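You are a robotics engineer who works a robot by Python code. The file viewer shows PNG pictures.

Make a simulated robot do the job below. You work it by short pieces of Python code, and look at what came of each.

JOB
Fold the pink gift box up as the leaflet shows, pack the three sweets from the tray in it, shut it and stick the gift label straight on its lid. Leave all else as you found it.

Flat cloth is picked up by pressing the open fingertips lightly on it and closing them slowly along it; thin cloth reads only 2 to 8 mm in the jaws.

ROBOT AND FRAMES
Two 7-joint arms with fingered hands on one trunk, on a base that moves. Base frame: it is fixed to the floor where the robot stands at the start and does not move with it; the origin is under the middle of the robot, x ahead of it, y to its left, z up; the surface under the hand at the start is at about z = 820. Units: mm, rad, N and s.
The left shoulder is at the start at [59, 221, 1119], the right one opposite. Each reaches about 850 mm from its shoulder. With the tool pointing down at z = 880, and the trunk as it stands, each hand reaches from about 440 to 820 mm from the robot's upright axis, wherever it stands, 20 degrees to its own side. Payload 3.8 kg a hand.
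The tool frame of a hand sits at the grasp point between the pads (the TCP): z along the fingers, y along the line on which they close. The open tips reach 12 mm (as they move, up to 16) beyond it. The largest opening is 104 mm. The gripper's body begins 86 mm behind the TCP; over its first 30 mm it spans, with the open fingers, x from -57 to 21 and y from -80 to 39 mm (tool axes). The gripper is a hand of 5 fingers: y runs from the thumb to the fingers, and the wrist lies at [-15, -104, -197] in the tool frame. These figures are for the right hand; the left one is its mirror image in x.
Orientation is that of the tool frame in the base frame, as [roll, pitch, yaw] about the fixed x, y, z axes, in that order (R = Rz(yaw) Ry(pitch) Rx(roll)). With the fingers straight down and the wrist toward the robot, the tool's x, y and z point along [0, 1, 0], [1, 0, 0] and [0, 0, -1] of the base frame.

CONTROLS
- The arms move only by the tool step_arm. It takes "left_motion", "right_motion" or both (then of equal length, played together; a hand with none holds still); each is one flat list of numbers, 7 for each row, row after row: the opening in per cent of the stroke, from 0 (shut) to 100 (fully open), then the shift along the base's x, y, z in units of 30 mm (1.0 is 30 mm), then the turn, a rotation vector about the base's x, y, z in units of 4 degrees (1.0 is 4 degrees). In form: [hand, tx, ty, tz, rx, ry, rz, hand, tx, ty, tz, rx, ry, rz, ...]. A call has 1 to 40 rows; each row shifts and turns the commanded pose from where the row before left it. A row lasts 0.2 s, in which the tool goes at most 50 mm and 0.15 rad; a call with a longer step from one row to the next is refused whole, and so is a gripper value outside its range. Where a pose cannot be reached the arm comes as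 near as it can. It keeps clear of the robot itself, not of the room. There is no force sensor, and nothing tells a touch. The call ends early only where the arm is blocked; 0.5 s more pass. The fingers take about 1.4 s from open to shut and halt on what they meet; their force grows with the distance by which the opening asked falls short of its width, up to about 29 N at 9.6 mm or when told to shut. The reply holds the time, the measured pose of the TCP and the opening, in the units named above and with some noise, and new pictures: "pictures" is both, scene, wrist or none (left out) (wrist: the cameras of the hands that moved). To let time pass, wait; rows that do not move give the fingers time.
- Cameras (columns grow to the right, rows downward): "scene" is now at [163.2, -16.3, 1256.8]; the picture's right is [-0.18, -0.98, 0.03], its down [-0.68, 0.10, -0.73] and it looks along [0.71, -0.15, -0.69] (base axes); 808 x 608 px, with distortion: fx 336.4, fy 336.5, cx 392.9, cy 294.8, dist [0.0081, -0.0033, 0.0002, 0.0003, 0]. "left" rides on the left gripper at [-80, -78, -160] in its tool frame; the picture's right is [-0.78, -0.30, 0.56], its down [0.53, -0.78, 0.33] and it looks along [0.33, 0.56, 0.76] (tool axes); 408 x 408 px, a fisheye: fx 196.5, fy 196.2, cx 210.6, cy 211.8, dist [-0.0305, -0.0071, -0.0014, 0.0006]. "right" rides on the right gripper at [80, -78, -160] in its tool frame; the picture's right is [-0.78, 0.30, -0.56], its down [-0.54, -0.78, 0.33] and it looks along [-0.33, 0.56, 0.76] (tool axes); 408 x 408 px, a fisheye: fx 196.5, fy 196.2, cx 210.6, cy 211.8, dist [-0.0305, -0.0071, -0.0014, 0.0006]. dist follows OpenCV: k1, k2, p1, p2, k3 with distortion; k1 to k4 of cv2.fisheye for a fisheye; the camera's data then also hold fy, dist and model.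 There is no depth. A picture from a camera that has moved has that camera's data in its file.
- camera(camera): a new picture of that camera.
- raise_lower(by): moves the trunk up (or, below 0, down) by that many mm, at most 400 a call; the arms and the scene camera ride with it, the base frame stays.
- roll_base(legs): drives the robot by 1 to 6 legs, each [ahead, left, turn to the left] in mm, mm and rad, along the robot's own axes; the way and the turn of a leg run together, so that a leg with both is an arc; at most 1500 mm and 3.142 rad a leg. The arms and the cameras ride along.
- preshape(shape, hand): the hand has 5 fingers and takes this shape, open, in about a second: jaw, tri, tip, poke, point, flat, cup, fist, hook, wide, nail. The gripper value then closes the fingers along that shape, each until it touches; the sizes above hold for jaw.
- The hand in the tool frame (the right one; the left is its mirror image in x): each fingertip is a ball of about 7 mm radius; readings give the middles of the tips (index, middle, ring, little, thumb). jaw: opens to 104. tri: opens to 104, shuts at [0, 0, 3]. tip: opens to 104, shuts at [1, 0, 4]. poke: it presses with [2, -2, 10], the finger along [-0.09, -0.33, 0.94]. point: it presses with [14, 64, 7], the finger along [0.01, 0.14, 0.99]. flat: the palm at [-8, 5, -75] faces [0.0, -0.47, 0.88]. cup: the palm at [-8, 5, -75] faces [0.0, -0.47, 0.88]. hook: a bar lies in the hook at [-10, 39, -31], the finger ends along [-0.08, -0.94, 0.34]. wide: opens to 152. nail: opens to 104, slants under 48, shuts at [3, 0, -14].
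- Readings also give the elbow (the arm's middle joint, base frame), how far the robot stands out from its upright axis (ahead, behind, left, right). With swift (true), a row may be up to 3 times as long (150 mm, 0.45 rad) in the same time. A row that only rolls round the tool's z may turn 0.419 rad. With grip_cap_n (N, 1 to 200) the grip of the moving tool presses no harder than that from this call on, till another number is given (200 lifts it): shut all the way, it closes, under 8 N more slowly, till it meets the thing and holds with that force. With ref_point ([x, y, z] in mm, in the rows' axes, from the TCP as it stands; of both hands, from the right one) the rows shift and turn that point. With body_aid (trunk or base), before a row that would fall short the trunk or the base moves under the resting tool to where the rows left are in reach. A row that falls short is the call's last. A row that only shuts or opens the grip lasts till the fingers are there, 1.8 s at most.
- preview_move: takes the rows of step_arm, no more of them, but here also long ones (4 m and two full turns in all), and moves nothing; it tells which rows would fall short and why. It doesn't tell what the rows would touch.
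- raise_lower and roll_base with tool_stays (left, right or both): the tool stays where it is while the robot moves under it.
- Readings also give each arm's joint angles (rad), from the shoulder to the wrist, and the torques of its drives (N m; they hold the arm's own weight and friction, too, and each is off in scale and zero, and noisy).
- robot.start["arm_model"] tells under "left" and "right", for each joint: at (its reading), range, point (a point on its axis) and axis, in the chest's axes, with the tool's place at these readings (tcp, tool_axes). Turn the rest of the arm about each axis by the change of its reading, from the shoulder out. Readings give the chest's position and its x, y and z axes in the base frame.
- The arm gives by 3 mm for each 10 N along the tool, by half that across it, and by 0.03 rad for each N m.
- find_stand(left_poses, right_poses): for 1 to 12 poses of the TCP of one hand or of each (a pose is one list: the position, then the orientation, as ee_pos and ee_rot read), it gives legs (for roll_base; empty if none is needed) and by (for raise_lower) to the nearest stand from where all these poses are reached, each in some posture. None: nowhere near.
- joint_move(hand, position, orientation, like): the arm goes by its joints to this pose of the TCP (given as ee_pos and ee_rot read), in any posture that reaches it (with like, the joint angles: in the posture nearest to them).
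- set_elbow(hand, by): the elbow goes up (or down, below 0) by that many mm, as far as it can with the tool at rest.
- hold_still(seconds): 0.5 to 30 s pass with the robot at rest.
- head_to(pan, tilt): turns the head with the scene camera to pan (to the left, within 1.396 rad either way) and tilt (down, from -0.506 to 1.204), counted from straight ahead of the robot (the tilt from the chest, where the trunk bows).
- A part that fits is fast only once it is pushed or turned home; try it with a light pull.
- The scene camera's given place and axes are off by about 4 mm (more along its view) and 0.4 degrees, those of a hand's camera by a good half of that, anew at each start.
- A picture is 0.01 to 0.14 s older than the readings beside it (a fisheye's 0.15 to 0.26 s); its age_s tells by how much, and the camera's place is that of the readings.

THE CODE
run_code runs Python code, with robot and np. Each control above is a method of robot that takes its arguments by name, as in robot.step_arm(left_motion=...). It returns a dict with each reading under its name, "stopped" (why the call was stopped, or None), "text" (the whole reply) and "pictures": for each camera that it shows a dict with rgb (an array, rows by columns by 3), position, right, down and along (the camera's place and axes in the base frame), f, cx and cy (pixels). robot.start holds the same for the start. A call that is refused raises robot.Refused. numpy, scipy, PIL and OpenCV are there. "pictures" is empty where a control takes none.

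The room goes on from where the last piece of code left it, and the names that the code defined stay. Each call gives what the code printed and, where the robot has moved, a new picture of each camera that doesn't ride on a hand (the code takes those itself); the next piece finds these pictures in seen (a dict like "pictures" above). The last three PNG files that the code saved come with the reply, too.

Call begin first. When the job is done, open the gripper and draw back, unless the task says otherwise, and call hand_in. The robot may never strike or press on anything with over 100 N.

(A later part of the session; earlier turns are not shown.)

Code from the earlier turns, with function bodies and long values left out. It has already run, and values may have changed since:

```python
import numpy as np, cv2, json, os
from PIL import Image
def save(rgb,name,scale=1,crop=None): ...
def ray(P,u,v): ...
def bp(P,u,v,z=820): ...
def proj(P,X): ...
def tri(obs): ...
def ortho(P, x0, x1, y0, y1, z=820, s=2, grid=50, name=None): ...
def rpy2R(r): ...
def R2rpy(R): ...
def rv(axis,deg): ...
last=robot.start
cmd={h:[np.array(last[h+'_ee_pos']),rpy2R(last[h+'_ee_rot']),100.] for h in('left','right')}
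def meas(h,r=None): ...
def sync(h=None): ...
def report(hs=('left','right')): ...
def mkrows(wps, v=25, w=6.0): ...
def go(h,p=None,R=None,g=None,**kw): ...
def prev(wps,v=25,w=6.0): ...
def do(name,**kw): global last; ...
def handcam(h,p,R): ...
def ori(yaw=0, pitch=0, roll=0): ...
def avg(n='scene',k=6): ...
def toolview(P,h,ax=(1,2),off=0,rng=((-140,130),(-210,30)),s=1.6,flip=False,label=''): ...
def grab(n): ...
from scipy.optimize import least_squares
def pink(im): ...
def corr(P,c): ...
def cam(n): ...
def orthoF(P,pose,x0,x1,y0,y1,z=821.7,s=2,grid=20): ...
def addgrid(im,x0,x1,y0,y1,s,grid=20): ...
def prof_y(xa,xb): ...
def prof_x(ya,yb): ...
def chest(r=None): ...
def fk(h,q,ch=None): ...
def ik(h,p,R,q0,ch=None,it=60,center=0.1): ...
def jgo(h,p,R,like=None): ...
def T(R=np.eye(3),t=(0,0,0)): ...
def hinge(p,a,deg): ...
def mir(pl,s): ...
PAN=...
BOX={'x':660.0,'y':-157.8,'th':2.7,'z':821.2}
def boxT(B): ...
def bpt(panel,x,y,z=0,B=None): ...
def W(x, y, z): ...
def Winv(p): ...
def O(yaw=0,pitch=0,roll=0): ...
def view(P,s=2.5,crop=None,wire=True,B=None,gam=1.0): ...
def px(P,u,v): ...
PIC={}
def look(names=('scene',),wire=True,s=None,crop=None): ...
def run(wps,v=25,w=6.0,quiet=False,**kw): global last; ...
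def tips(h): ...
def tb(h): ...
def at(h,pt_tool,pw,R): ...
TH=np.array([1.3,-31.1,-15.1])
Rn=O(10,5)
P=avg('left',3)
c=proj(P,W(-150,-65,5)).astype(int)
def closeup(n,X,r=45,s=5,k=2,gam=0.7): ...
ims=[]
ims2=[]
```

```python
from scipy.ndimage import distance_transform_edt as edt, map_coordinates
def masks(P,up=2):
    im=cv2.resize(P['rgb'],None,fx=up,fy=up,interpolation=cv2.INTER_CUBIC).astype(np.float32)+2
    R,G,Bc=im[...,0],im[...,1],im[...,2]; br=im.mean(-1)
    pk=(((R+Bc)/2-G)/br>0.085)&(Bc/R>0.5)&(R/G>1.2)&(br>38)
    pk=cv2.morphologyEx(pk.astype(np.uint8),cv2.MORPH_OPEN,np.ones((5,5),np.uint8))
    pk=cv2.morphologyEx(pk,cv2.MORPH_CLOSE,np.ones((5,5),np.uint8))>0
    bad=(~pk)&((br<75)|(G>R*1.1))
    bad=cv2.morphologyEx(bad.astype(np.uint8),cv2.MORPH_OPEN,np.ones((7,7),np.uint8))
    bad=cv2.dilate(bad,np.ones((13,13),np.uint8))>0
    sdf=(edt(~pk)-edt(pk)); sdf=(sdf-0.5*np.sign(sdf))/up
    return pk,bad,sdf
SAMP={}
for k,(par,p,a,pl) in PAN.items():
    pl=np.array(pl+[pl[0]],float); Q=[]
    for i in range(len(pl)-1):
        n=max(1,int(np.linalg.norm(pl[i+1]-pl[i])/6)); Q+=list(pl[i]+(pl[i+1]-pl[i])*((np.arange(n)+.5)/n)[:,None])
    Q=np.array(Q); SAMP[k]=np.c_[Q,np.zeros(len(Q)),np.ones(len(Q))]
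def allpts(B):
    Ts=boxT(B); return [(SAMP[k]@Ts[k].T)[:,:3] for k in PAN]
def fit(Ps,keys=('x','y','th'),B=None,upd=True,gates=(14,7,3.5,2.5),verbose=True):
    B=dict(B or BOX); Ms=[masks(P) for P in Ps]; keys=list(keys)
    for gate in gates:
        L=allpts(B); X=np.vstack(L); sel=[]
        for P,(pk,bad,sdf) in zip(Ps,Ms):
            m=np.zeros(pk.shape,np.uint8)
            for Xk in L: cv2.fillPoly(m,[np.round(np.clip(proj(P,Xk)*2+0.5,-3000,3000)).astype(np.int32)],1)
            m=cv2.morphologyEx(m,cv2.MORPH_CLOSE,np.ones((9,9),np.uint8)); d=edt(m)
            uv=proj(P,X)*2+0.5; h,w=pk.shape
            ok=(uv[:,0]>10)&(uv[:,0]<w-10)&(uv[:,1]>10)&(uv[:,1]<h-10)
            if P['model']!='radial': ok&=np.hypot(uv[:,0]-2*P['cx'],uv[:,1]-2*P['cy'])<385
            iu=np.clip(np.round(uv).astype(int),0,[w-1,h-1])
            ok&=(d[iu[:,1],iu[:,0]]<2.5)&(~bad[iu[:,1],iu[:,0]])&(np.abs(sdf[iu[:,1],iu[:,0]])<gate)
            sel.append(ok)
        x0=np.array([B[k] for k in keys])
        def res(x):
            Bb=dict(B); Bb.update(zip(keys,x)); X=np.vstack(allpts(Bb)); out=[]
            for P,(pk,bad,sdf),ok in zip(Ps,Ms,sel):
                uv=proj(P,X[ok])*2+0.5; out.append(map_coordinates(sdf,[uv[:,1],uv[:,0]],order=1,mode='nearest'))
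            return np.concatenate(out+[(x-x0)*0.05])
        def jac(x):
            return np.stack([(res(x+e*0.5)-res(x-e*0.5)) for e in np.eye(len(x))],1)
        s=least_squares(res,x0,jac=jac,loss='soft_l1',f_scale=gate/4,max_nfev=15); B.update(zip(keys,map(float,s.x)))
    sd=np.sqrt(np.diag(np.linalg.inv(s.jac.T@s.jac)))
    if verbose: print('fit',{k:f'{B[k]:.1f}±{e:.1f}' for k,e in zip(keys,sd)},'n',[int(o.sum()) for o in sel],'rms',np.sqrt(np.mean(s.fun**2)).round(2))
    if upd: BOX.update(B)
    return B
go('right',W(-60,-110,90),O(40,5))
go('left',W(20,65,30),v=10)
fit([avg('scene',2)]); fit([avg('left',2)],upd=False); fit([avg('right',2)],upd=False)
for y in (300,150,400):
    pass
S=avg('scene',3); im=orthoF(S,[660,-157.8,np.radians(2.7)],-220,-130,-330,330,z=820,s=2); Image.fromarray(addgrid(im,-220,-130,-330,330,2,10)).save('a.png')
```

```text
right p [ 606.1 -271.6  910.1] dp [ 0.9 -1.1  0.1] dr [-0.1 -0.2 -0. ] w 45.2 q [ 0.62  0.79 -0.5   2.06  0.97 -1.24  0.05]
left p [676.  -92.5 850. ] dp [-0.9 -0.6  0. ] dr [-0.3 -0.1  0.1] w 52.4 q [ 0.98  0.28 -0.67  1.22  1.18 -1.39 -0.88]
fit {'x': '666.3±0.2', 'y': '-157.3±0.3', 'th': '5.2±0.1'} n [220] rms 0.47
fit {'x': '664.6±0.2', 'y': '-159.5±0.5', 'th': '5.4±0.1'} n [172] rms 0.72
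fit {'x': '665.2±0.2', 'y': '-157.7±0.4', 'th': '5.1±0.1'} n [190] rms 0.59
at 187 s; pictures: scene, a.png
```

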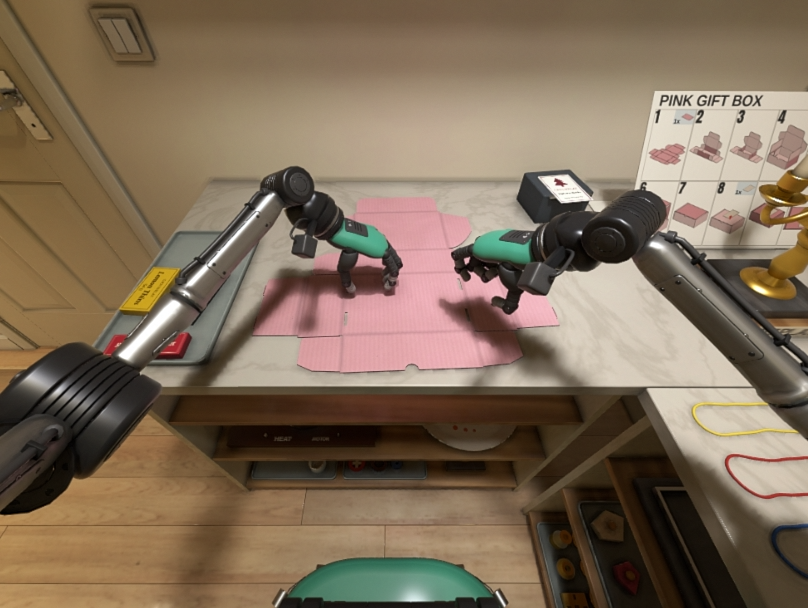

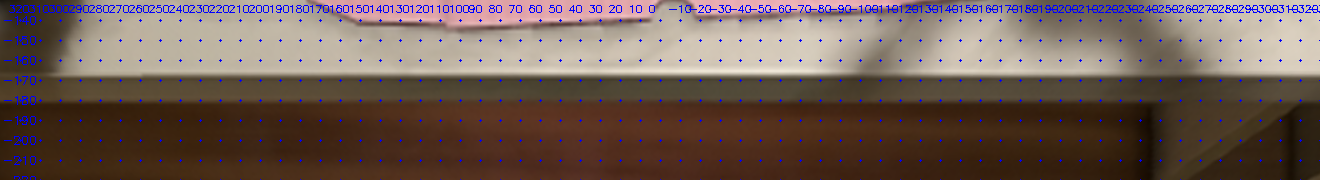

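```python
CT=T(rv([0,0,1],2.7),(492.2,-165.7,820))
def C(x,y,z): return (CT@np.array([x,y,z,1.]))[:3]
def Cinv(p): return (np.linalg.inv(CT)@np.r_[p,1])[:3]
def boxC(): return Cinv([BOX['x'],BOX['y'],820])[:2].round(1),round(BOX['th']-2.7,1)
def carry(hs,cx,cy,th,v=12,w=2.0):
    # move hands rigidly with the box to counter-frame pose
    T0=T(rv([0,0,1],BOX['th']),(BOX['x'],BOX['y'],820)); T1=T(rv([0,0,1],th+2.7),C(cx,cy,0)); D=T1@np.linalg.inv(T0)
    run({h:[((D@np.r_[cmd[h][0],1])[:3],D[:3,:3]@cmd[h][1],None)] for h in hs},v=v,w=w)
    BOX['x'],BOX['y']=T1[:2,3]; BOX['th']=th+2.7
fit([avg('scene',2),avg('right',2),avg('left',2)]); print(boxC())
go('right',W(-60,-200,100),O(40,5))
go('left',W(15,25,30),O(-80,-1.5),g=60)
go('left',W(15,25,11),v=5); print(tb('left'))
carry(['left'],90,0,0)
fit([avg('scene',2),avg('left',2)]); print(boxC()); print(tb('left'))
look()
```

```text
fit {'x': '665.4±0.1', 'y': '-158.0±0.2', 'th': '5.2±0.1'} n [218, 188, 169] rms 0.67
(array([173.4,  -0.4]), 2.5)
right p [ 623.2 -364.1  919. ] dp [-0.6 -1.5 -1. ] dr [ 0.1 -0.1  0.1] w 45.2 q [ 0.55  0.96 -0.32  1.94  1.26 -1.18 -0.24]
left p [ 678.2 -131.2  849.4] dp [ 0.1  0.5 -0.6] dr [ 0.  -0.2 -0.1] w 61.2 q [ 1.01  0.2  -0.72  1.19  1.1  -1.36 -0.77]
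left p [ 679.3 -132.2  834.5] dp [ 1.2 -0.5  3.5] dr [-0.5 -0.3 -0.1] w 61.3 q [ 1.    0.19 -0.72  1.16  1.1  -1.33 -0.81]
[[ 16.4 -13.   10.4]
 [ 34.  -11.3   9.8]
 [ 48.9  -9.1  13.9]
 [ 64.9  -8.6  26.1]
 [  9.7  62.6  12.5]]
left p [ 597.3 -136.7  835.6] dp [ 1.4 -0.9  4.6] dr [-0.6 -0.7  0.1] w 61.5 q [ 0.8   0.33 -0.73  1.59  1.07 -1.37 -0.64]
fit {'x': '591.9±1.6', 'y': '-159.6±0.8', 'th': '-0.1±0.4'} n [21, 16] rms 1.1
(array([99.9,  1.4]), -2.8)
[[  8.1 -15.5  11. ]
 [ 25.1 -11.8  11.1]
 [ 39.8  -8.8  15.4]
 [ 55.7  -7.5  27.6]
 [ -3.   60.7  13.5]]
at 193 s; pictures: scene, a.png
```

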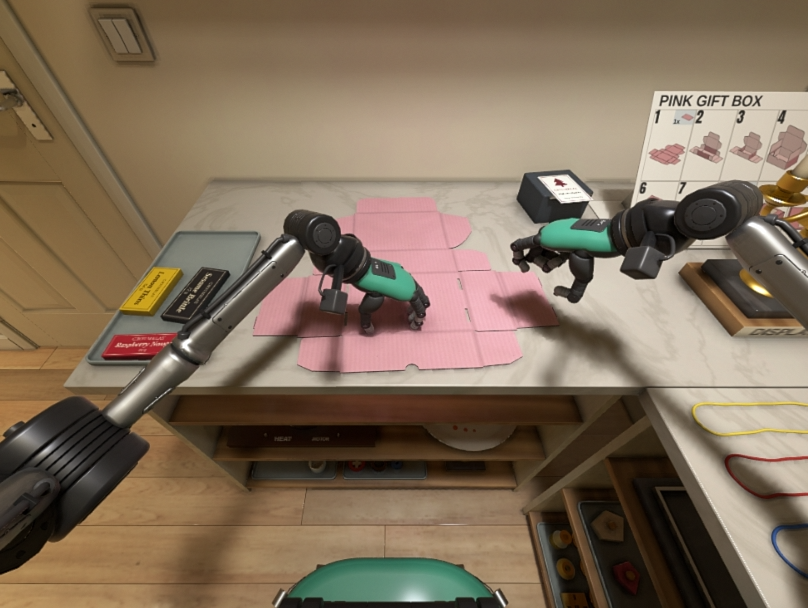

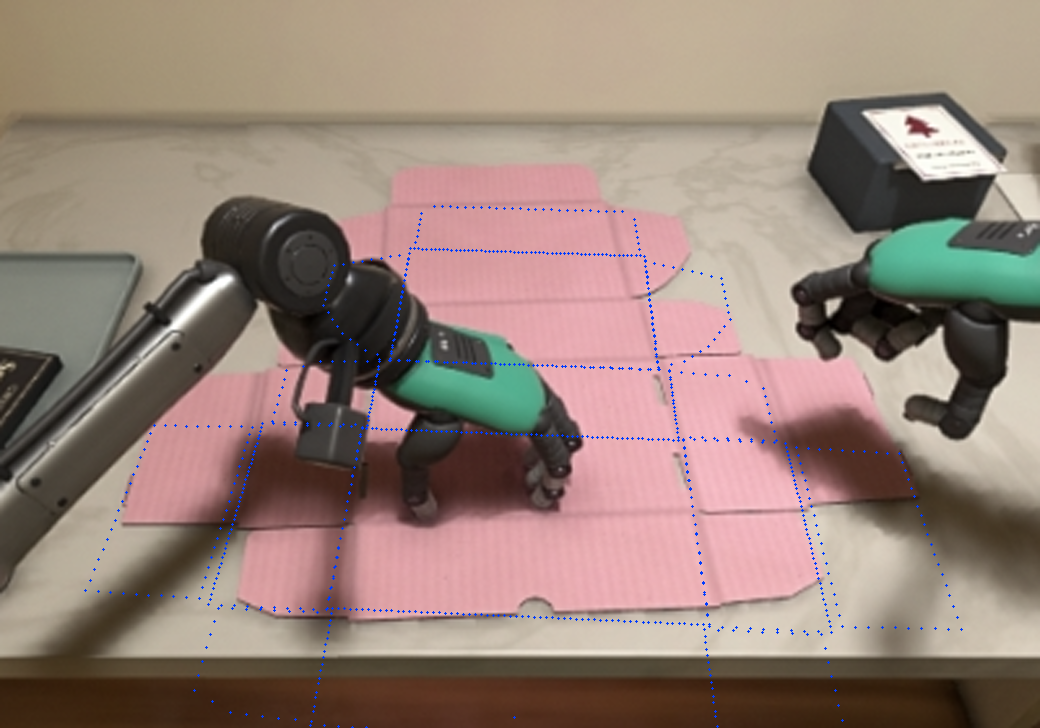

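```python
BOX.update(x=665.4,y=-158.0,th=5.2)
go('left',cmd['left'][0]+[0,0,60],v=15,quiet=True)
fit([avg('scene',2),avg('right',2)])
do('preshape',shape='flat',hand='left'); cmd['left'][2]=100; print(last['left_fingertips'])
def lowest(h,R): 
    t=np.array(last[h+'_fingertips']); return (t@R.T)[:,2].round(1)
Rh=O(-55,-5); print(lowest('left',Rh))
FT=np.mean(np.array(last['left_fingertips'])[:2],0)
go('left',at('left',FT,W(30,0,40),Rh),Rh)
go('left',at('left',FT,W(30,0,14),Rh),v=10)
for z in [10,7,4]:
    go('left',at('left',FT,W(30,0,z),Rh),quiet=True); print(z,tb('left')[:,2],last['left_joint torques'][:4])
B0=dict(BOX)
carry(['left'],153,0,2.5)
fit([avg('scene',2),avg('right',2)],gates=(25,14,7,3)); print(boxC()); print(tb('left'))
```

```text
fit {'x': '665.8±0.2', 'y': '-156.8±0.2', 'th': '5.1±0.1'} n [246, 199] rms 0.54
[[-11.3, 91.2, -20.8], [9.5, 100.7, -13.9], [31.7, 95.0, -21.5], [52.6, 71.0, -31.0], [-45.1, 55.0, -46.9]]
[12.8  5.1 13.1 24.7 41.9]
left p [635.1 -79.2 849.6] dp [ 1.3  0.1 -1.5] dr [-0.1 -0.1 -0. ] w 95.8 q [ 0.8   0.4  -0.67  1.64  0.85 -1.38 -0.21]
left p [635.1 -78.4 824.3] dp [ 1.3  0.9 -0.8] dr [-0.  -0.2 -0.1] w 95.8 q [ 0.77  0.39 -0.68  1.61  0.83 -1.33 -0.24]
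10 [17.6 10.5 15.9 30.1 42.6] [13.22, -0.87, 4.72, 5.36]
7 [15.2  9.3 13.6 27.8 40. ] [13.31, -0.76, 4.44, 5.1]
4 [13.6  7.8 12.  28.  38.3] [11.41, -0.21, 4.09, 4.83]
left p [614.4 -80.1 815.9] dp [1.5 0.9 0.8] dr [-0.5 -0.6  0. ] w 95.8 q [ 0.71  0.43 -0.69  1.69  0.81 -1.31 -0.2 ]
fit {'x': '666.1±0.2', 'y': '-156.8±0.2', 'th': '5.1±0.1'} n [266, 198] rms 0.58
(array([174.1,   0.7]), 2.4)
[[  0.9  -6.3  14.2]
 [ 27.1   0.1   9. ]
 [ 40.   18.2  12.6]
 [ 44.3  49.3  26.5]
 [-44.5   9.4  38.8]]
at 201 s; pictures: scene
```

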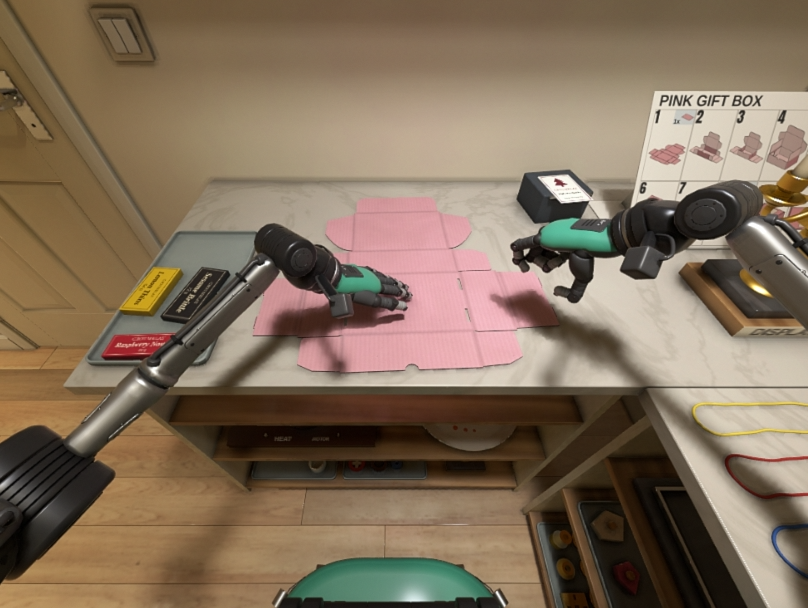

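```python
go('left',cmd['left'][0]+[0,0,25],v=15,quiet=True)
Rh=O(-55,6)@rv([0,1,0],0); print(lowest('left',Rh),last['left_fingertips'])
go('left',at('left',FT,W(30,0,30),Rh),Rh)
def wrench(h,t0):
    q=last[h+'_joint angles']; pp,RR,pts,axs=fk(h,q); c=tips(h)[:2].mean(0)
    J=np.cross(axs,c-pts)/1000; dt=np.array(last[h+'_joint torques'])-t0
    return -np.linalg.lstsq(J,dt,rcond=None)[0].round(1)
go('left',at('left',FT,W(30,0,16),Rh),v=10); t0=np.array(last['left_joint torques'])
for z in [8,3,-2,-7]:
    go('left',at('left',FT,W(30,0,z),Rh),quiet=True); print(z,tb('left')[:,2],wrench('left',t0))
carry(['left'],153,0,2.5); print(wrench('left',t0))
fit([avg('scene',2),avg('right',2)],gates=(25,14,7,3)); print(boxC()); print(tb('left'))
Image.fromarray(np.hstack([closeup('right',W(20,0,10),r=50),closeup('left',W(20,0,10),r=50)])).save('a.png')
```

```text
[35.4 29.8 34.1 43.6 52.7] [[-12.9, 96.0, -25.5], [10.9, 106.0, -18.8], [33.2, 98.5, -23.9], [54.6, 74.6, -36.0], [-40.9, 55.3, -47.2]]
left p [636.7 -81.5 822.7] dp [ 0.4  0.4 -0. ] dr [ 0.1  0.1 -0.1] w 95.8 q [ 0.65  0.45 -0.61  1.68  0.88 -1.14 -0.31]
left p [637.5 -82.8 807.8] dp [ 1.2 -0.9 -0.9] dr [ 0.1  0.1 -0.1] w 95.8 q [ 0.63  0.44 -0.62  1.66  0.88 -1.11 -0.33]
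8 [14.1 10.1 12.7 22.2 31.6] [ 2.3 -1.  -0.2]
3 [10.8  8.9  9.3 18.7 28. ] [ 1.6 -0.4  1.2]
-2 [10.   7.6  8.7 17.9 26.7] [ 3.  -1.8  3.6]
-7 [ 9.3  7.1  9.1 16.9 25.2] [ 5.4 -3.4  5.7]
left p [618.8 -84.6 791.3] dp [ 3.6 -0.9  5.6] dr [-1.3 -1.2  0.2] w 0.1 q [ 0.54  0.47 -0.62  1.72  0.85 -1.03 -0.32]
[10.  -4.4  7.2]
fit {'x': '665.3±0.2', 'y': '-157.0±0.2', 'th': '5.1±0.1'} n [257, 176] rms 0.52
(array([173.4,   0.6]), 2.4)
[[  3.   -5.3   8.1]
 [ 31.1  -1.1   6.8]
 [ 41.4  19.3   7.7]
 [ 44.6  51.4  17.1]
 [-45.3  13.1  25.5]]
at 207 s; pictures: scene, a.png
```

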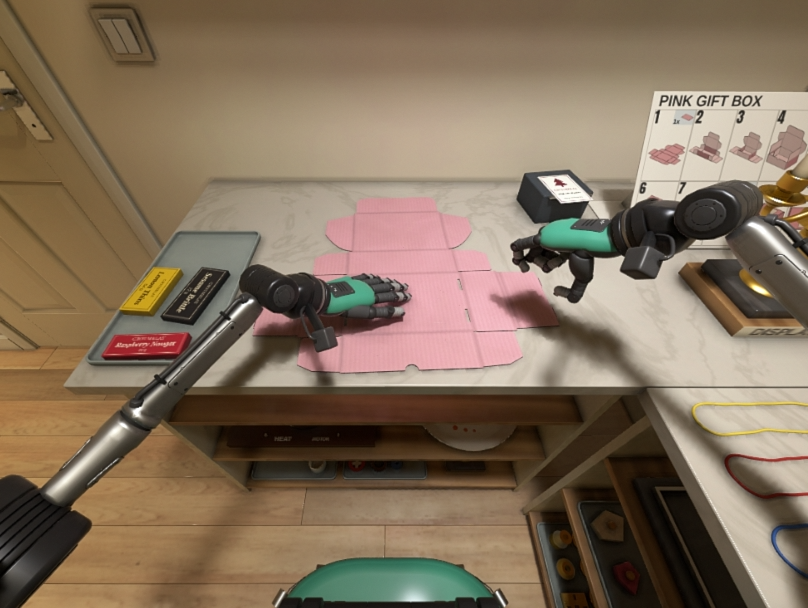

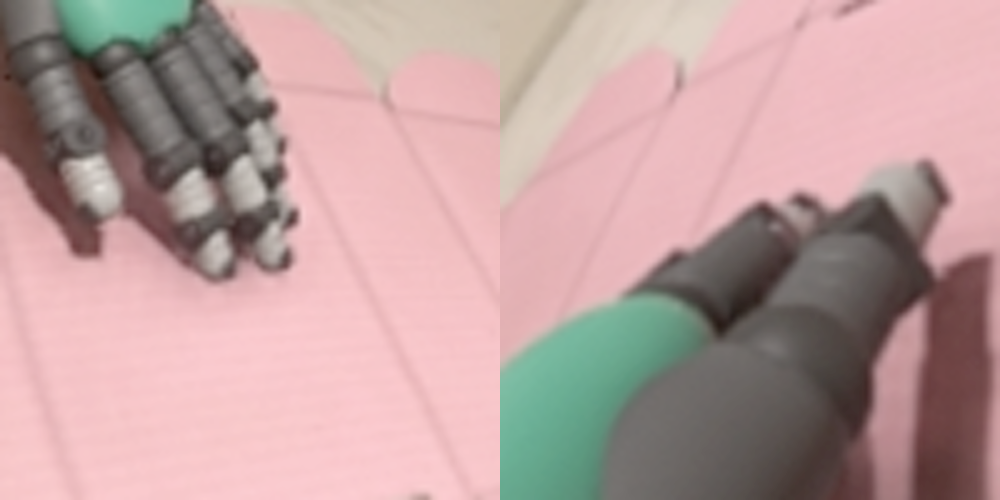

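```python
BOX.update(x=665.4,y=-157.5,th=5.15)
go('left',cmd['left'][0]+[0,0,80],v=15,quiet=True)
go('left',W(20,200,90),O(-15,0))
do('preshape',shape='nail',hand='left'); cmd['left'][2]=100
go('left',g=70,quiet=True);go('left',g=44,quiet=True)
IX={h:np.array(last[h+'_fingertips'][0]) for h in('left','right')}; print(IX,last['left_fingertips'])
RR={'left':O(-10,-5),'right':O(10,-5)}; SG={'left':1,'right':-1}
def both(f,**kw): return run({h:[f(h)] for h in('left','right')},**kw)
both(lambda h:(at(h,IX[h],W(87,SG[h]*228,35),RR[h]),RR[h],None))
both(lambda h:(at(h,IX[h],W(87,SG[h]*228,14),RR[h]),RR[h],None),v=8)
both(lambda h:(at(h,IX[h],W(87,SG[h]*228,6.5),RR[h]),RR[h],None),v=3)
for h in RR: print(tb(h)[[0,4]])
both(lambda h:(at(h,IX[h],W(77,SG[h]*228,6.5),RR[h]),RR[h],None),v=3)
carry(['left','right'],150,0,0,v=6)
fit([avg('scene',2)],gates=(25,14,7,3)); print(boxC())
for h in RR: print(tb(h)[[0,4]])
```

```text
left p [667.1  44.1 910. ] dp [-0.3  0.6  0. ] dr [ 0.1 -0.2  0. ] w 95.8 q [ 0.74  0.54 -0.46  1.81  0.57 -1.47  0.33]
{'left': array([ -0.7,  29.8, -13.1]), 'right': array([  1.4,  29.5, -14.1])} [[-0.7, 29.8, -13.1], [9.3, -3.9, -47.0], [25.0, -7.0, -55.1], [37.3, -8.0, -62.2], [-0.3, -31.8, -14.5]]
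left p [702.3  80.4 843.4] dp [ 1.4 -0.3 -1.1] dr [ 0.2  0.2 -0.2] w 46.1 q [ 0.77  0.49 -0.48  1.52  0.55 -1.36  0.27]
right p [ 743.  -385.6  841.6] dp [-0.3  0.5 -1.9] dr [0.1 0.2 0. ] w 45.2 q [ 0.88  0.62 -0.57  1.37  0.78 -1.24  0.12]
left p [702.5  80.3 822. ] dp [ 1.6 -0.4 -1.5] dr [ 0.2  0.2 -0.2] w 46.1 q [ 0.75  0.48 -0.49  1.48  0.53 -1.31  0.27]
right p [ 743.4 -387.1  821.8] dp [ 0.1 -1.  -0.7] dr [-0.1  0.   0. ] w 45.2 q [ 0.85  0.61 -0.58  1.35  0.76 -1.19  0.11]
left p [701.5  80.6 816.3] dp [ 0.6 -0.1  0.3] dr [ 0.2 -0.  -0.2] w 46.2 q [ 0.74  0.48 -0.49  1.48  0.53 -1.29  0.26]
right p [ 741.7 -386.5  815.2] dp [-1.6 -0.4  0.2] dr [-0.  -0.1  0. ] w 45.3 q [ 0.84  0.61 -0.58  1.34  0.76 -1.17  0.1 ]
[[ 87.5 226.8   7.6]
 [ 27.3 238.9  13.5]]
[[  85.3 -228.2    6.7]
 [  26.6 -239.4   12.5]]
left p [691.2  80.3 815.7] dp [ 0.2  0.5 -0.3] dr [ 0.2 -0.1 -0.2] w 46.7 q [ 0.71  0.5  -0.49  1.53  0.53 -1.31  0.28]
right p [ 734.1 -387.1  816.2] dp [ 0.7 -0.1  1.2] dr [ 0.  -0.4 -0.1] w 45.4 q [ 0.81  0.63 -0.57  1.39  0.76 -1.18  0.12]
left p [679.3  78.3 816.5] dp [1.6 0.9 0.5] dr [ 0.  -0.2  0.1] w 46.2 q [ 0.68  0.54 -0.5   1.59  0.57 -1.3   0.28]
right p [ 700.2 -390.6  814.4] dp [ 0.1  0.3 -0.6] dr [ 0.2 -0.1  0. ] w 45.1 q [ 0.7   0.71 -0.54  1.57  0.74 -1.21  0.24]
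fit {'x': '644.9±0.2', 'y': '-156.3±0.3', 'th': '2.6±0.1'} n [287] rms 0.5
(array([153. ,   2.2]), -0.1)
[[ 75.3 226.    8. ]
 [ 15.  237.7  13.6]]
[[  74.3 -229.9    6. ]
 [  15.7 -241.1   11.6]]
at 222 s; pictures: scene
```

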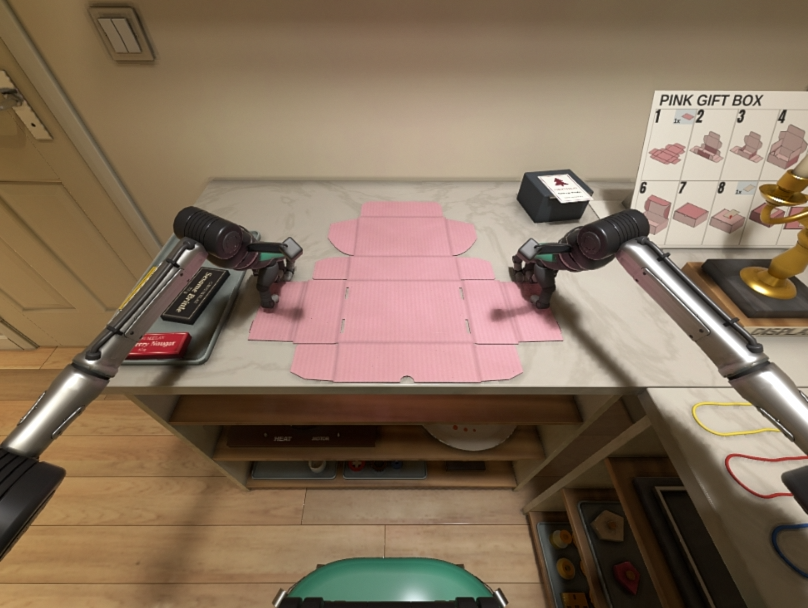

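```python
carry(['left','right'],85,2,0,v=8)
both(lambda h:(cmd[h][0]+[4,0,3],None,None),v=5,quiet=True)
both(lambda h:(cmd[h][0]+[0,0,70],None,None),v=20,quiet=True)
fit([avg('scene',2)],gates=(14,7,3)); print(boxC())
do('preshape',shape='jaw',hand='left'); cmd['left'][2]=100
Rn=O(10,25); TH=np.array(last['right_fingertips'][4]); print(TH)
run({'left':[(W(15,60,50),O(-80,-2),55)],'right':[(at('right',TH,W(-180,-70,70),Rn),Rn,None)]})
run({'left':[(W(15,60,20),None,None)],'right':[(at('right',TH,W(-170,-65,-14),Rn),Rn,None)]},v=15)
run({'left':[(W(15,60,10),None,None)],'right':[(at('right',TH,W(-138,-65,-12),Rn),Rn,None)]},v=6)
print(tb('left'),tb('right'))
look(('scene','right'))
```

```text
left p [609.9  74.6 815.9] dp [ 0.4  0.6 -0.1] dr [ 0.1 -0.   0.1] w 45.9 q [ 0.48  0.66 -0.44  1.89  0.56 -1.35  0.39]
right p [ 632.5 -394.7  814.9] dp [ 0.  -0.5 -0.1] dr [ 0.1 -0.1 -0.1] w 45.1 q [ 0.5   0.88 -0.48  1.86  0.75 -1.2   0.38]
fit {'x': '577.5±0.3', 'y': '-160.4±0.3', 'th': '2.8±0.1'} n [226] rms 0.54
(array([85.5,  1.3]), 0.1)
[  0.6 -30.5 -14.7]
NOTE ['right hand out of reach, approached as far as the arm can: row 7 (row 7: joint 4 at its end (1 is at the shoulder); short by 6.0 mm and 0.017 rad)']
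STOPPED None
left p [599.1 -27.4 877.7] dp [ 9.5 72.3  7.7] dr [ 0.8  1.  28.9] w 74.6 q [ 0.7   0.57 -0.55  1.86  0.95 -1.43 -0.18]
right p [ 523.5 -304.   887.7] dp [ 89.2 -71.8  -1.9] dr [-3.1 13.  -0.2] w 45.1 q [ 0.15  1.   -0.4   2.51  0.33 -1.24  0.83]
Traceback (most recent call last):
  File "code25", line 8, in <module>
    run({'left':[(W(15,60,50),O(-80,-2),55)],'right':[(at('right',TH,W(-180,-70,70),Rn),Rn,None)]})
    ~~~^^^^^^^^^^^^^^^^^^^^^^^^^^^^^^^^^^^^^^^^^^^^^^^^^^^^^^^^^^^^^^^^^^^^^^^^^^^^^^^^^^^^^^^^^^^^
  File "code14", line 100, in run
    raise RuntimeError('move ended early')
RuntimeError: move ended early
at 229 s; pictures: scene
```

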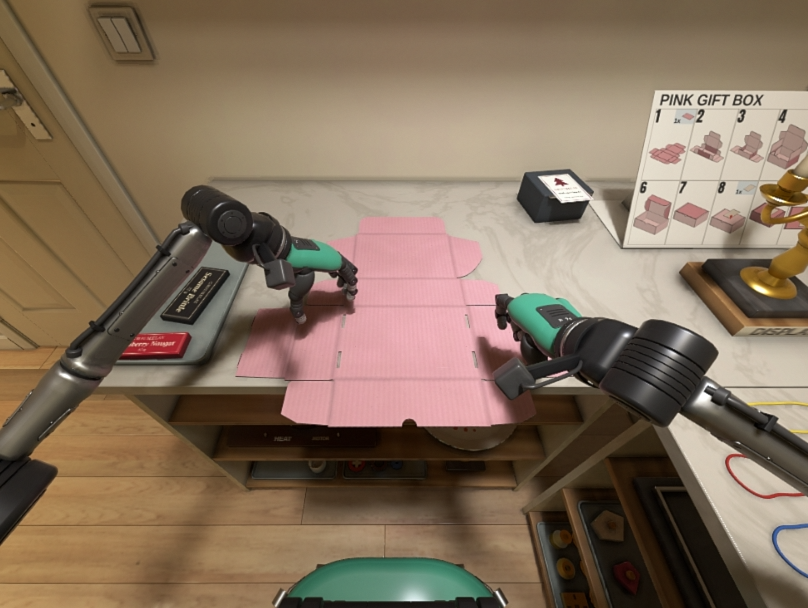

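```python
do('roll_base',legs=[[-120,0,0]],tool_stays='both'); sync()
do('head_to',pan=0,tilt=0.6)
fit([avg('scene',2)],gates=(7,3)); print(boxC())
run({'left':[(W(15,60,50),O(-80,-2),55)],'right':[(at('right',TH,W(-180,-70,70),Rn),Rn,None)]})
run({'left':[(W(15,60,20),None,None)],'right':[(at('right',TH,W(-170,-65,-14),Rn),Rn,None)]},v=15)
run({'left':[(W(15,60,10),None,None)],'right':[(at('right',TH,W(-138,-65,-12),Rn),Rn,None)]},v=6)
print(tb('left'),tb('right'))
look(('scene','right'))
```

```text
fit {'x': '577.5±0.4', 'y': '-160.1±0.5', 'th': '2.8±0.1'} n [160] rms 0.5
(array([85.4,  1.5]), 0.1)
left p [ 587.4 -100.2  870.5] dp [-2.1 -0.7  0.5] dr [-0.4  0.  -0.3] w 56.6 q [ 1.12  0.18 -0.65  1.01  1.14 -1.43 -0.94]
right p [ 433.8 -231.5  889.2] dp [-0.5  0.5 -0.4] dr [-0.3 -0.3  0. ] w 45.1 q [ 0.22  0.7  -0.67  2.41 -0.15 -1.18  0.85]
left p [588.3 -98.3 839.5] dp [-1.2  1.2 -0.5] dr [-0.2  0.  -0. ] w 56.8 q [ 1.09  0.17 -0.66  0.96  1.13 -1.38 -0.98]
right p [ 442.2 -225.7  805.8] dp [-1.8  0.8  0.2] dr [-0.3 -0.2  0.1] w 45.1 q [ 0.14  0.66 -0.73  2.2  -0.32 -0.96  0.95]
left p [589.2 -99.8 834.4] dp [-0.3 -0.3  4.4] dr [-0.9 -0.4 -0.3] w 56.1 q [ 1.08  0.16 -0.65  0.95  1.14 -1.36 -1.  ]
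right p [ 475.1 -223.1  808.2] dp [-0.9  1.8  0.6] dr [-0.3 -0.3  0. ] w 45.0 q [ 0.23  0.61 -0.72  2.11 -0.25 -0.94  0.9 ]
[[14.1 24.6  9.3]
 [31.2 26.9 10.1]
 [47.4 28.3 12.7]
 [63.  33.  24.4]
 [ 8.3 94.7 12.2]] [[ -84.6  -52.6   13.5]
 [-126.9  -71.    28.9]
 [-130.2  -87.1   35.2]
 [-132.3  -99.    41.5]
 [-138.8  -63.2  -11.5]]
at 238 s; pictures: scene, a.png, b.png
```

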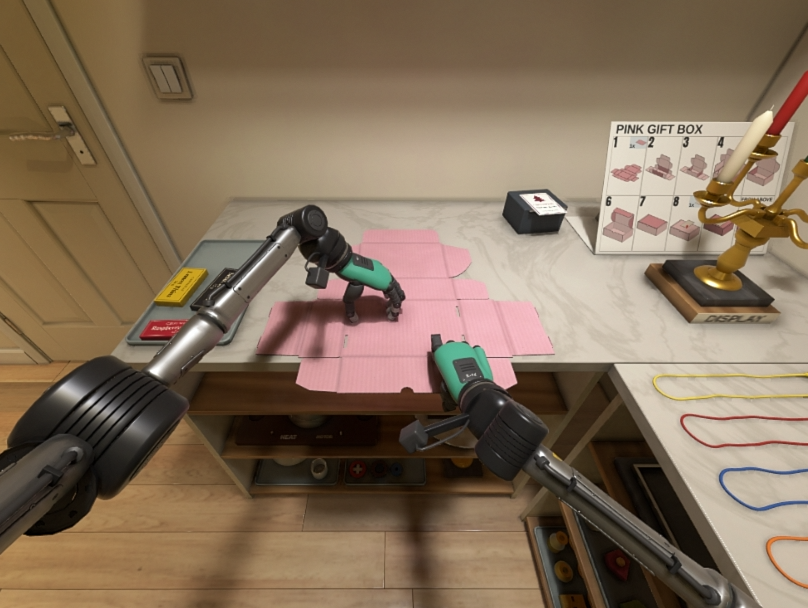

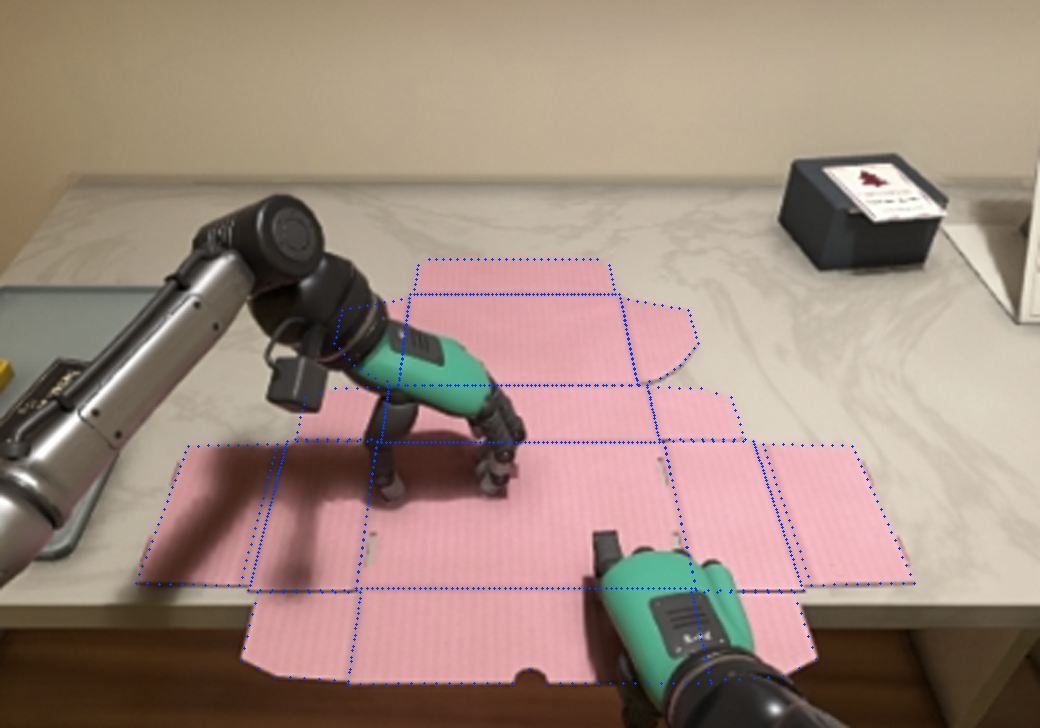

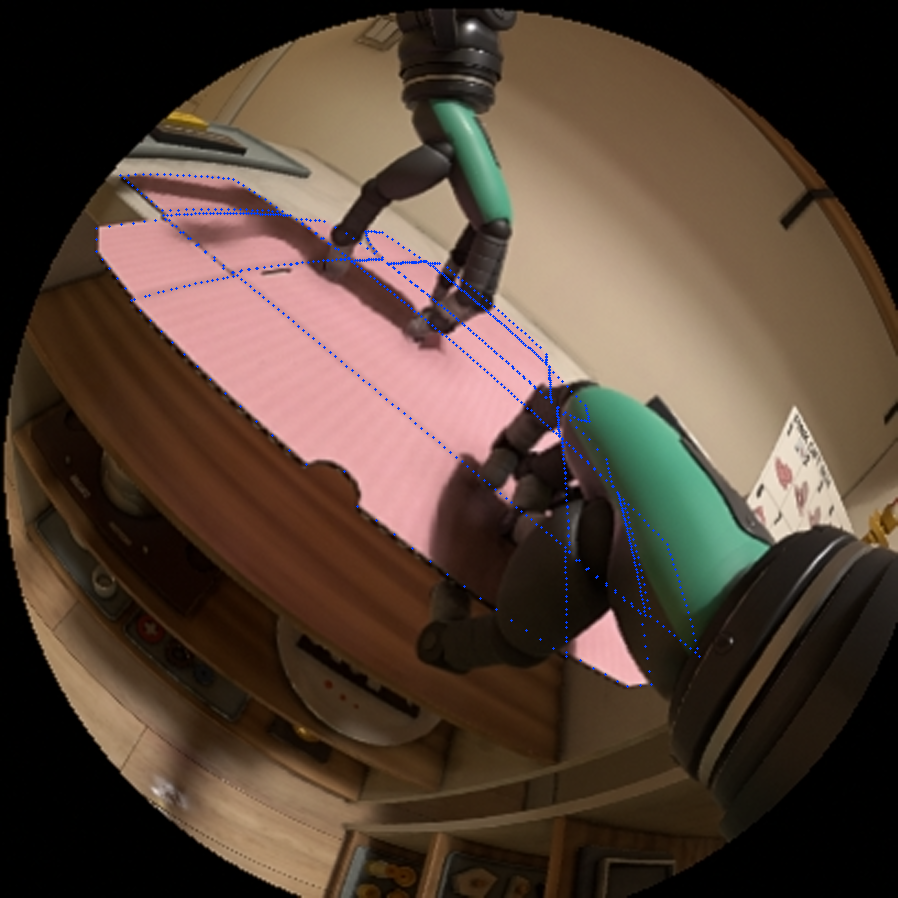

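```python
def pp(panel,x,y,z,**ang):
    B=dict(BOX);B.update(ang); return bpt(panel,x,y,z,B)
def Fpose(a,r=None,off=-8.5):
    r=r or np.interp(a,[0,40],[64,59]); R=O(10,np.interp(a,[0,90],[25,10]))
    return (at('right',TH,pp('F',-73.8-r,-65,off,F=a),R),R,None)
run({'right':[Fpose(a) for a in range(0,91,6)]},v=8)
BOX['F']=88; fit([avg('scene',2),avg('left',2)],keys=('x','y','th','F'),gates=(10,5,3))
im1=view(avg('scene',2),s=2)
run({'right':[Fpose(a) for a in (84,75,65,55,45,35)]},v=8)
BOX['F']=55; fit([avg('scene',2),avg('left',2)],keys=('F',),gates=(25,14,7,3))
print(tb('left'))
Image.fromarray(np.hstack([im1,view(avg('scene',2),s=2)])).save('a.png')
Image.fromarray(view(avg('left',2),s=2)).save('b.png')
```

```text
right p [ 528.5 -221.3  870.8] dp [-1.9  1.2 -0.2] dr [-0.  -0.2  0. ] w 45.4 q [ 0.61  0.5  -0.67  1.98  0.25 -1.32  0.64]
fit {'x': '580.4±0.3', 'y': '-161.4±0.3', 'th': '4.2±0.1', 'F': '81.4±0.3'} n [148, 117] rms 0.58
right p [ 489.2 -227.2  846.7] dp [-1.5  0.7  2.1] dr [-0.2 -0.2 -0. ] w 45.6 q [ 0.38  0.62 -0.69  2.14  0.02 -1.1   0.76]
fit {'F': '50.8±1.1'} n [207, 122] rms 0.71
[[13.6 26.2 11. ]
 [30.  27.2 11.3]
 [46.2 28.2 13.9]
 [61.8 32.6 25.6]
 [ 8.6 95.4 13.3]]
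at 245 s; pictures: scene, a.png, b.png
```

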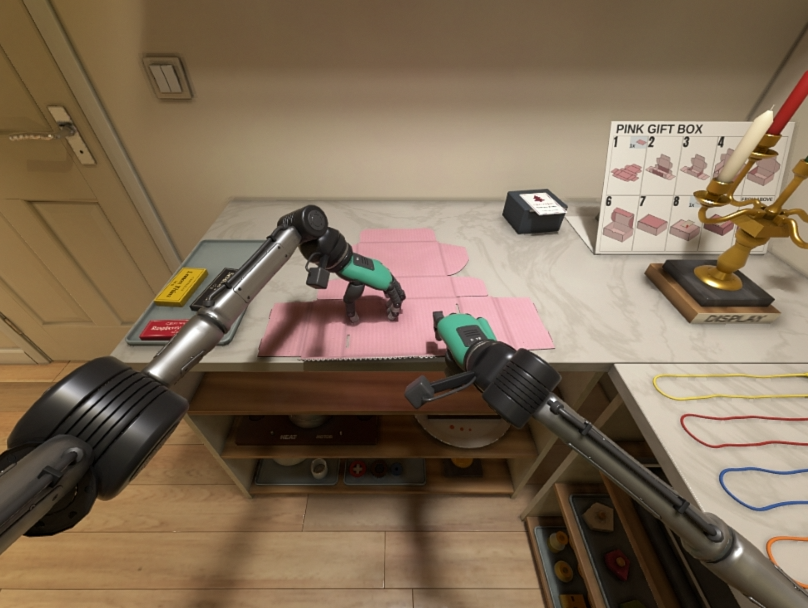

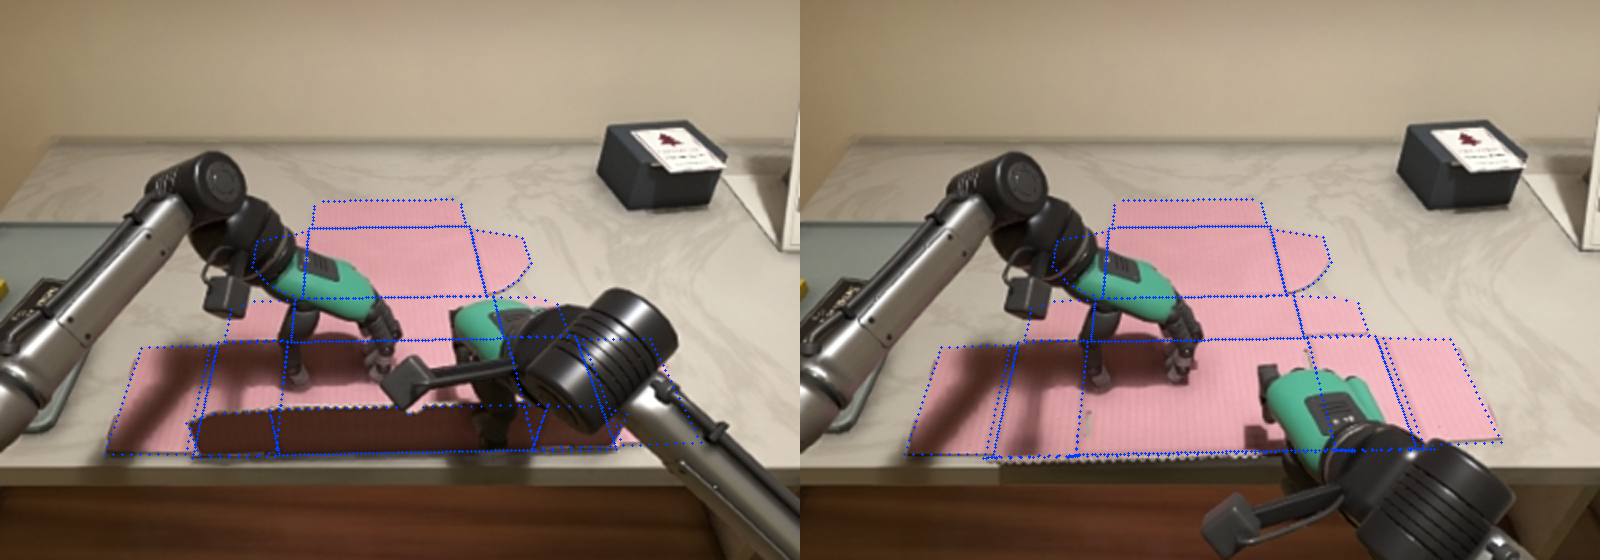

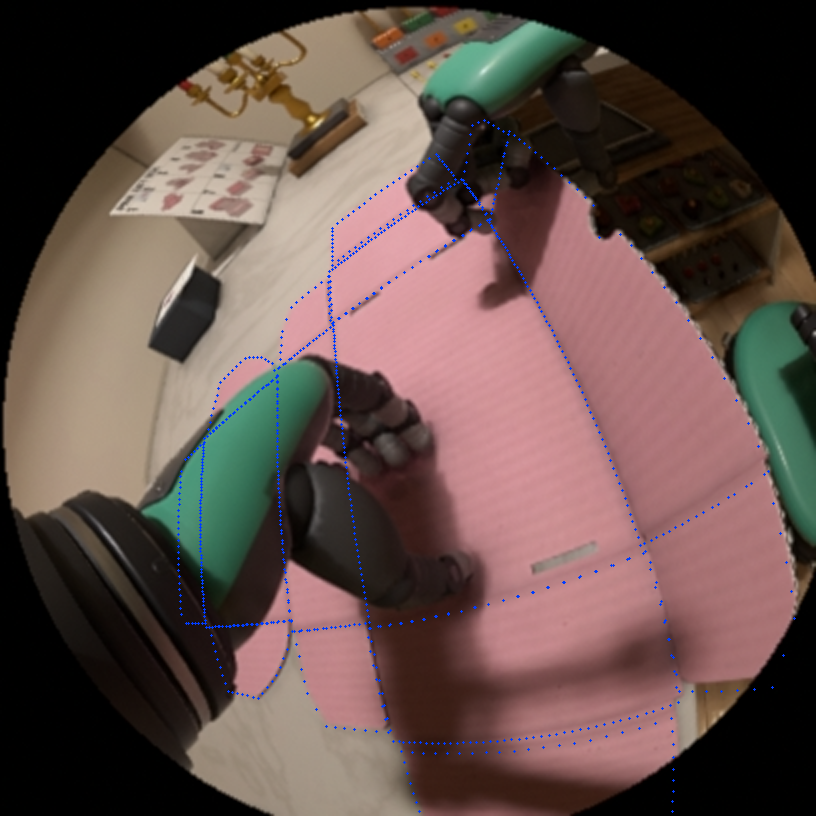

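```python
LT=np.array(last['left_fingertips'][0])
pI=cmd['left'][0]+cmd['left'][1]@LT
Rl=ori(-80+2.8,-5)
go('left',at('left',LT,pI,Rl),Rl,w=1); print(tb('left')[:,2])
def Fpose(a,r=None,off=-8.5,y=-50):
    r=r or np.interp(a,[0,40],[64,60]); R=O(10,np.interp(a,[0,90,130],[25,10,0]))
    return (at('right',TH,pp('F',-73.8-r,y,off,F=a),R),R,None)
run({'right':[Fpose(a) for a in range(40,127,6)]},v=8)
do('hold_still',seconds=1.5)
BOX['F']=120; fit([avg('scene',2),avg('left',2)],keys=('x','y','th','F'),gates=(10,5,3))
im1=view(avg('scene',2),s=2)
run({'right':[Fpose(a) for a in (115,105,95,85,75,68)]},v=8)
BOX['F']=90; fit([avg('scene',2),avg('left',2)],keys=('F',),gates=(25,14,7,3))
do('hold_still',seconds=5); fit([avg('scene',2),avg('left',2)],keys=('F',),gates=(7,3))
Image.fromarray(np.hstack([im1,view(avg('scene',2),s=2)])).save('a.png')
Image.fromarray(view(avg('left',2),s=2)).save('b.png')
```

```text
left p [ 590.1 -100.4  836.4] dp [ 0.5 -0.6  4.6] dr [-1.  -0.8 -0. ] w 56.3 q [ 1.1   0.15 -0.68  0.94  1.1  -1.38 -0.97]
[ 9.5 10.1 13.1 24.4 16. ]
right p [ 563.1 -206.8  862.9] dp [-3.8  1.   1.1] dr [-0.2 -0.1  0.3] w 45.3 q [ 0.78  0.36 -0.68  1.7   0.37 -1.38  0.51]
fit {'x': '582.3±0.2', 'y': '-162.3±0.3', 'th': '5.8±0.1', 'F': '93.6±1.1'} n [204, 142] rms 0.45
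right p [ 515.7 -212.3  866.8] dp [0.  1.7 0.2] dr [-0.2 -0.   0. ] w 45.2 q [ 0.55  0.52 -0.68  2.04  0.2  -1.24  0.63]
fit {'F': '68.8±2.1'} n [174, 108] rms 0.55
fit {'F': '62.6±3.1'} n [173, 107] rms 0.57
at 259 s; pictures: scene, a.png, b.png
```

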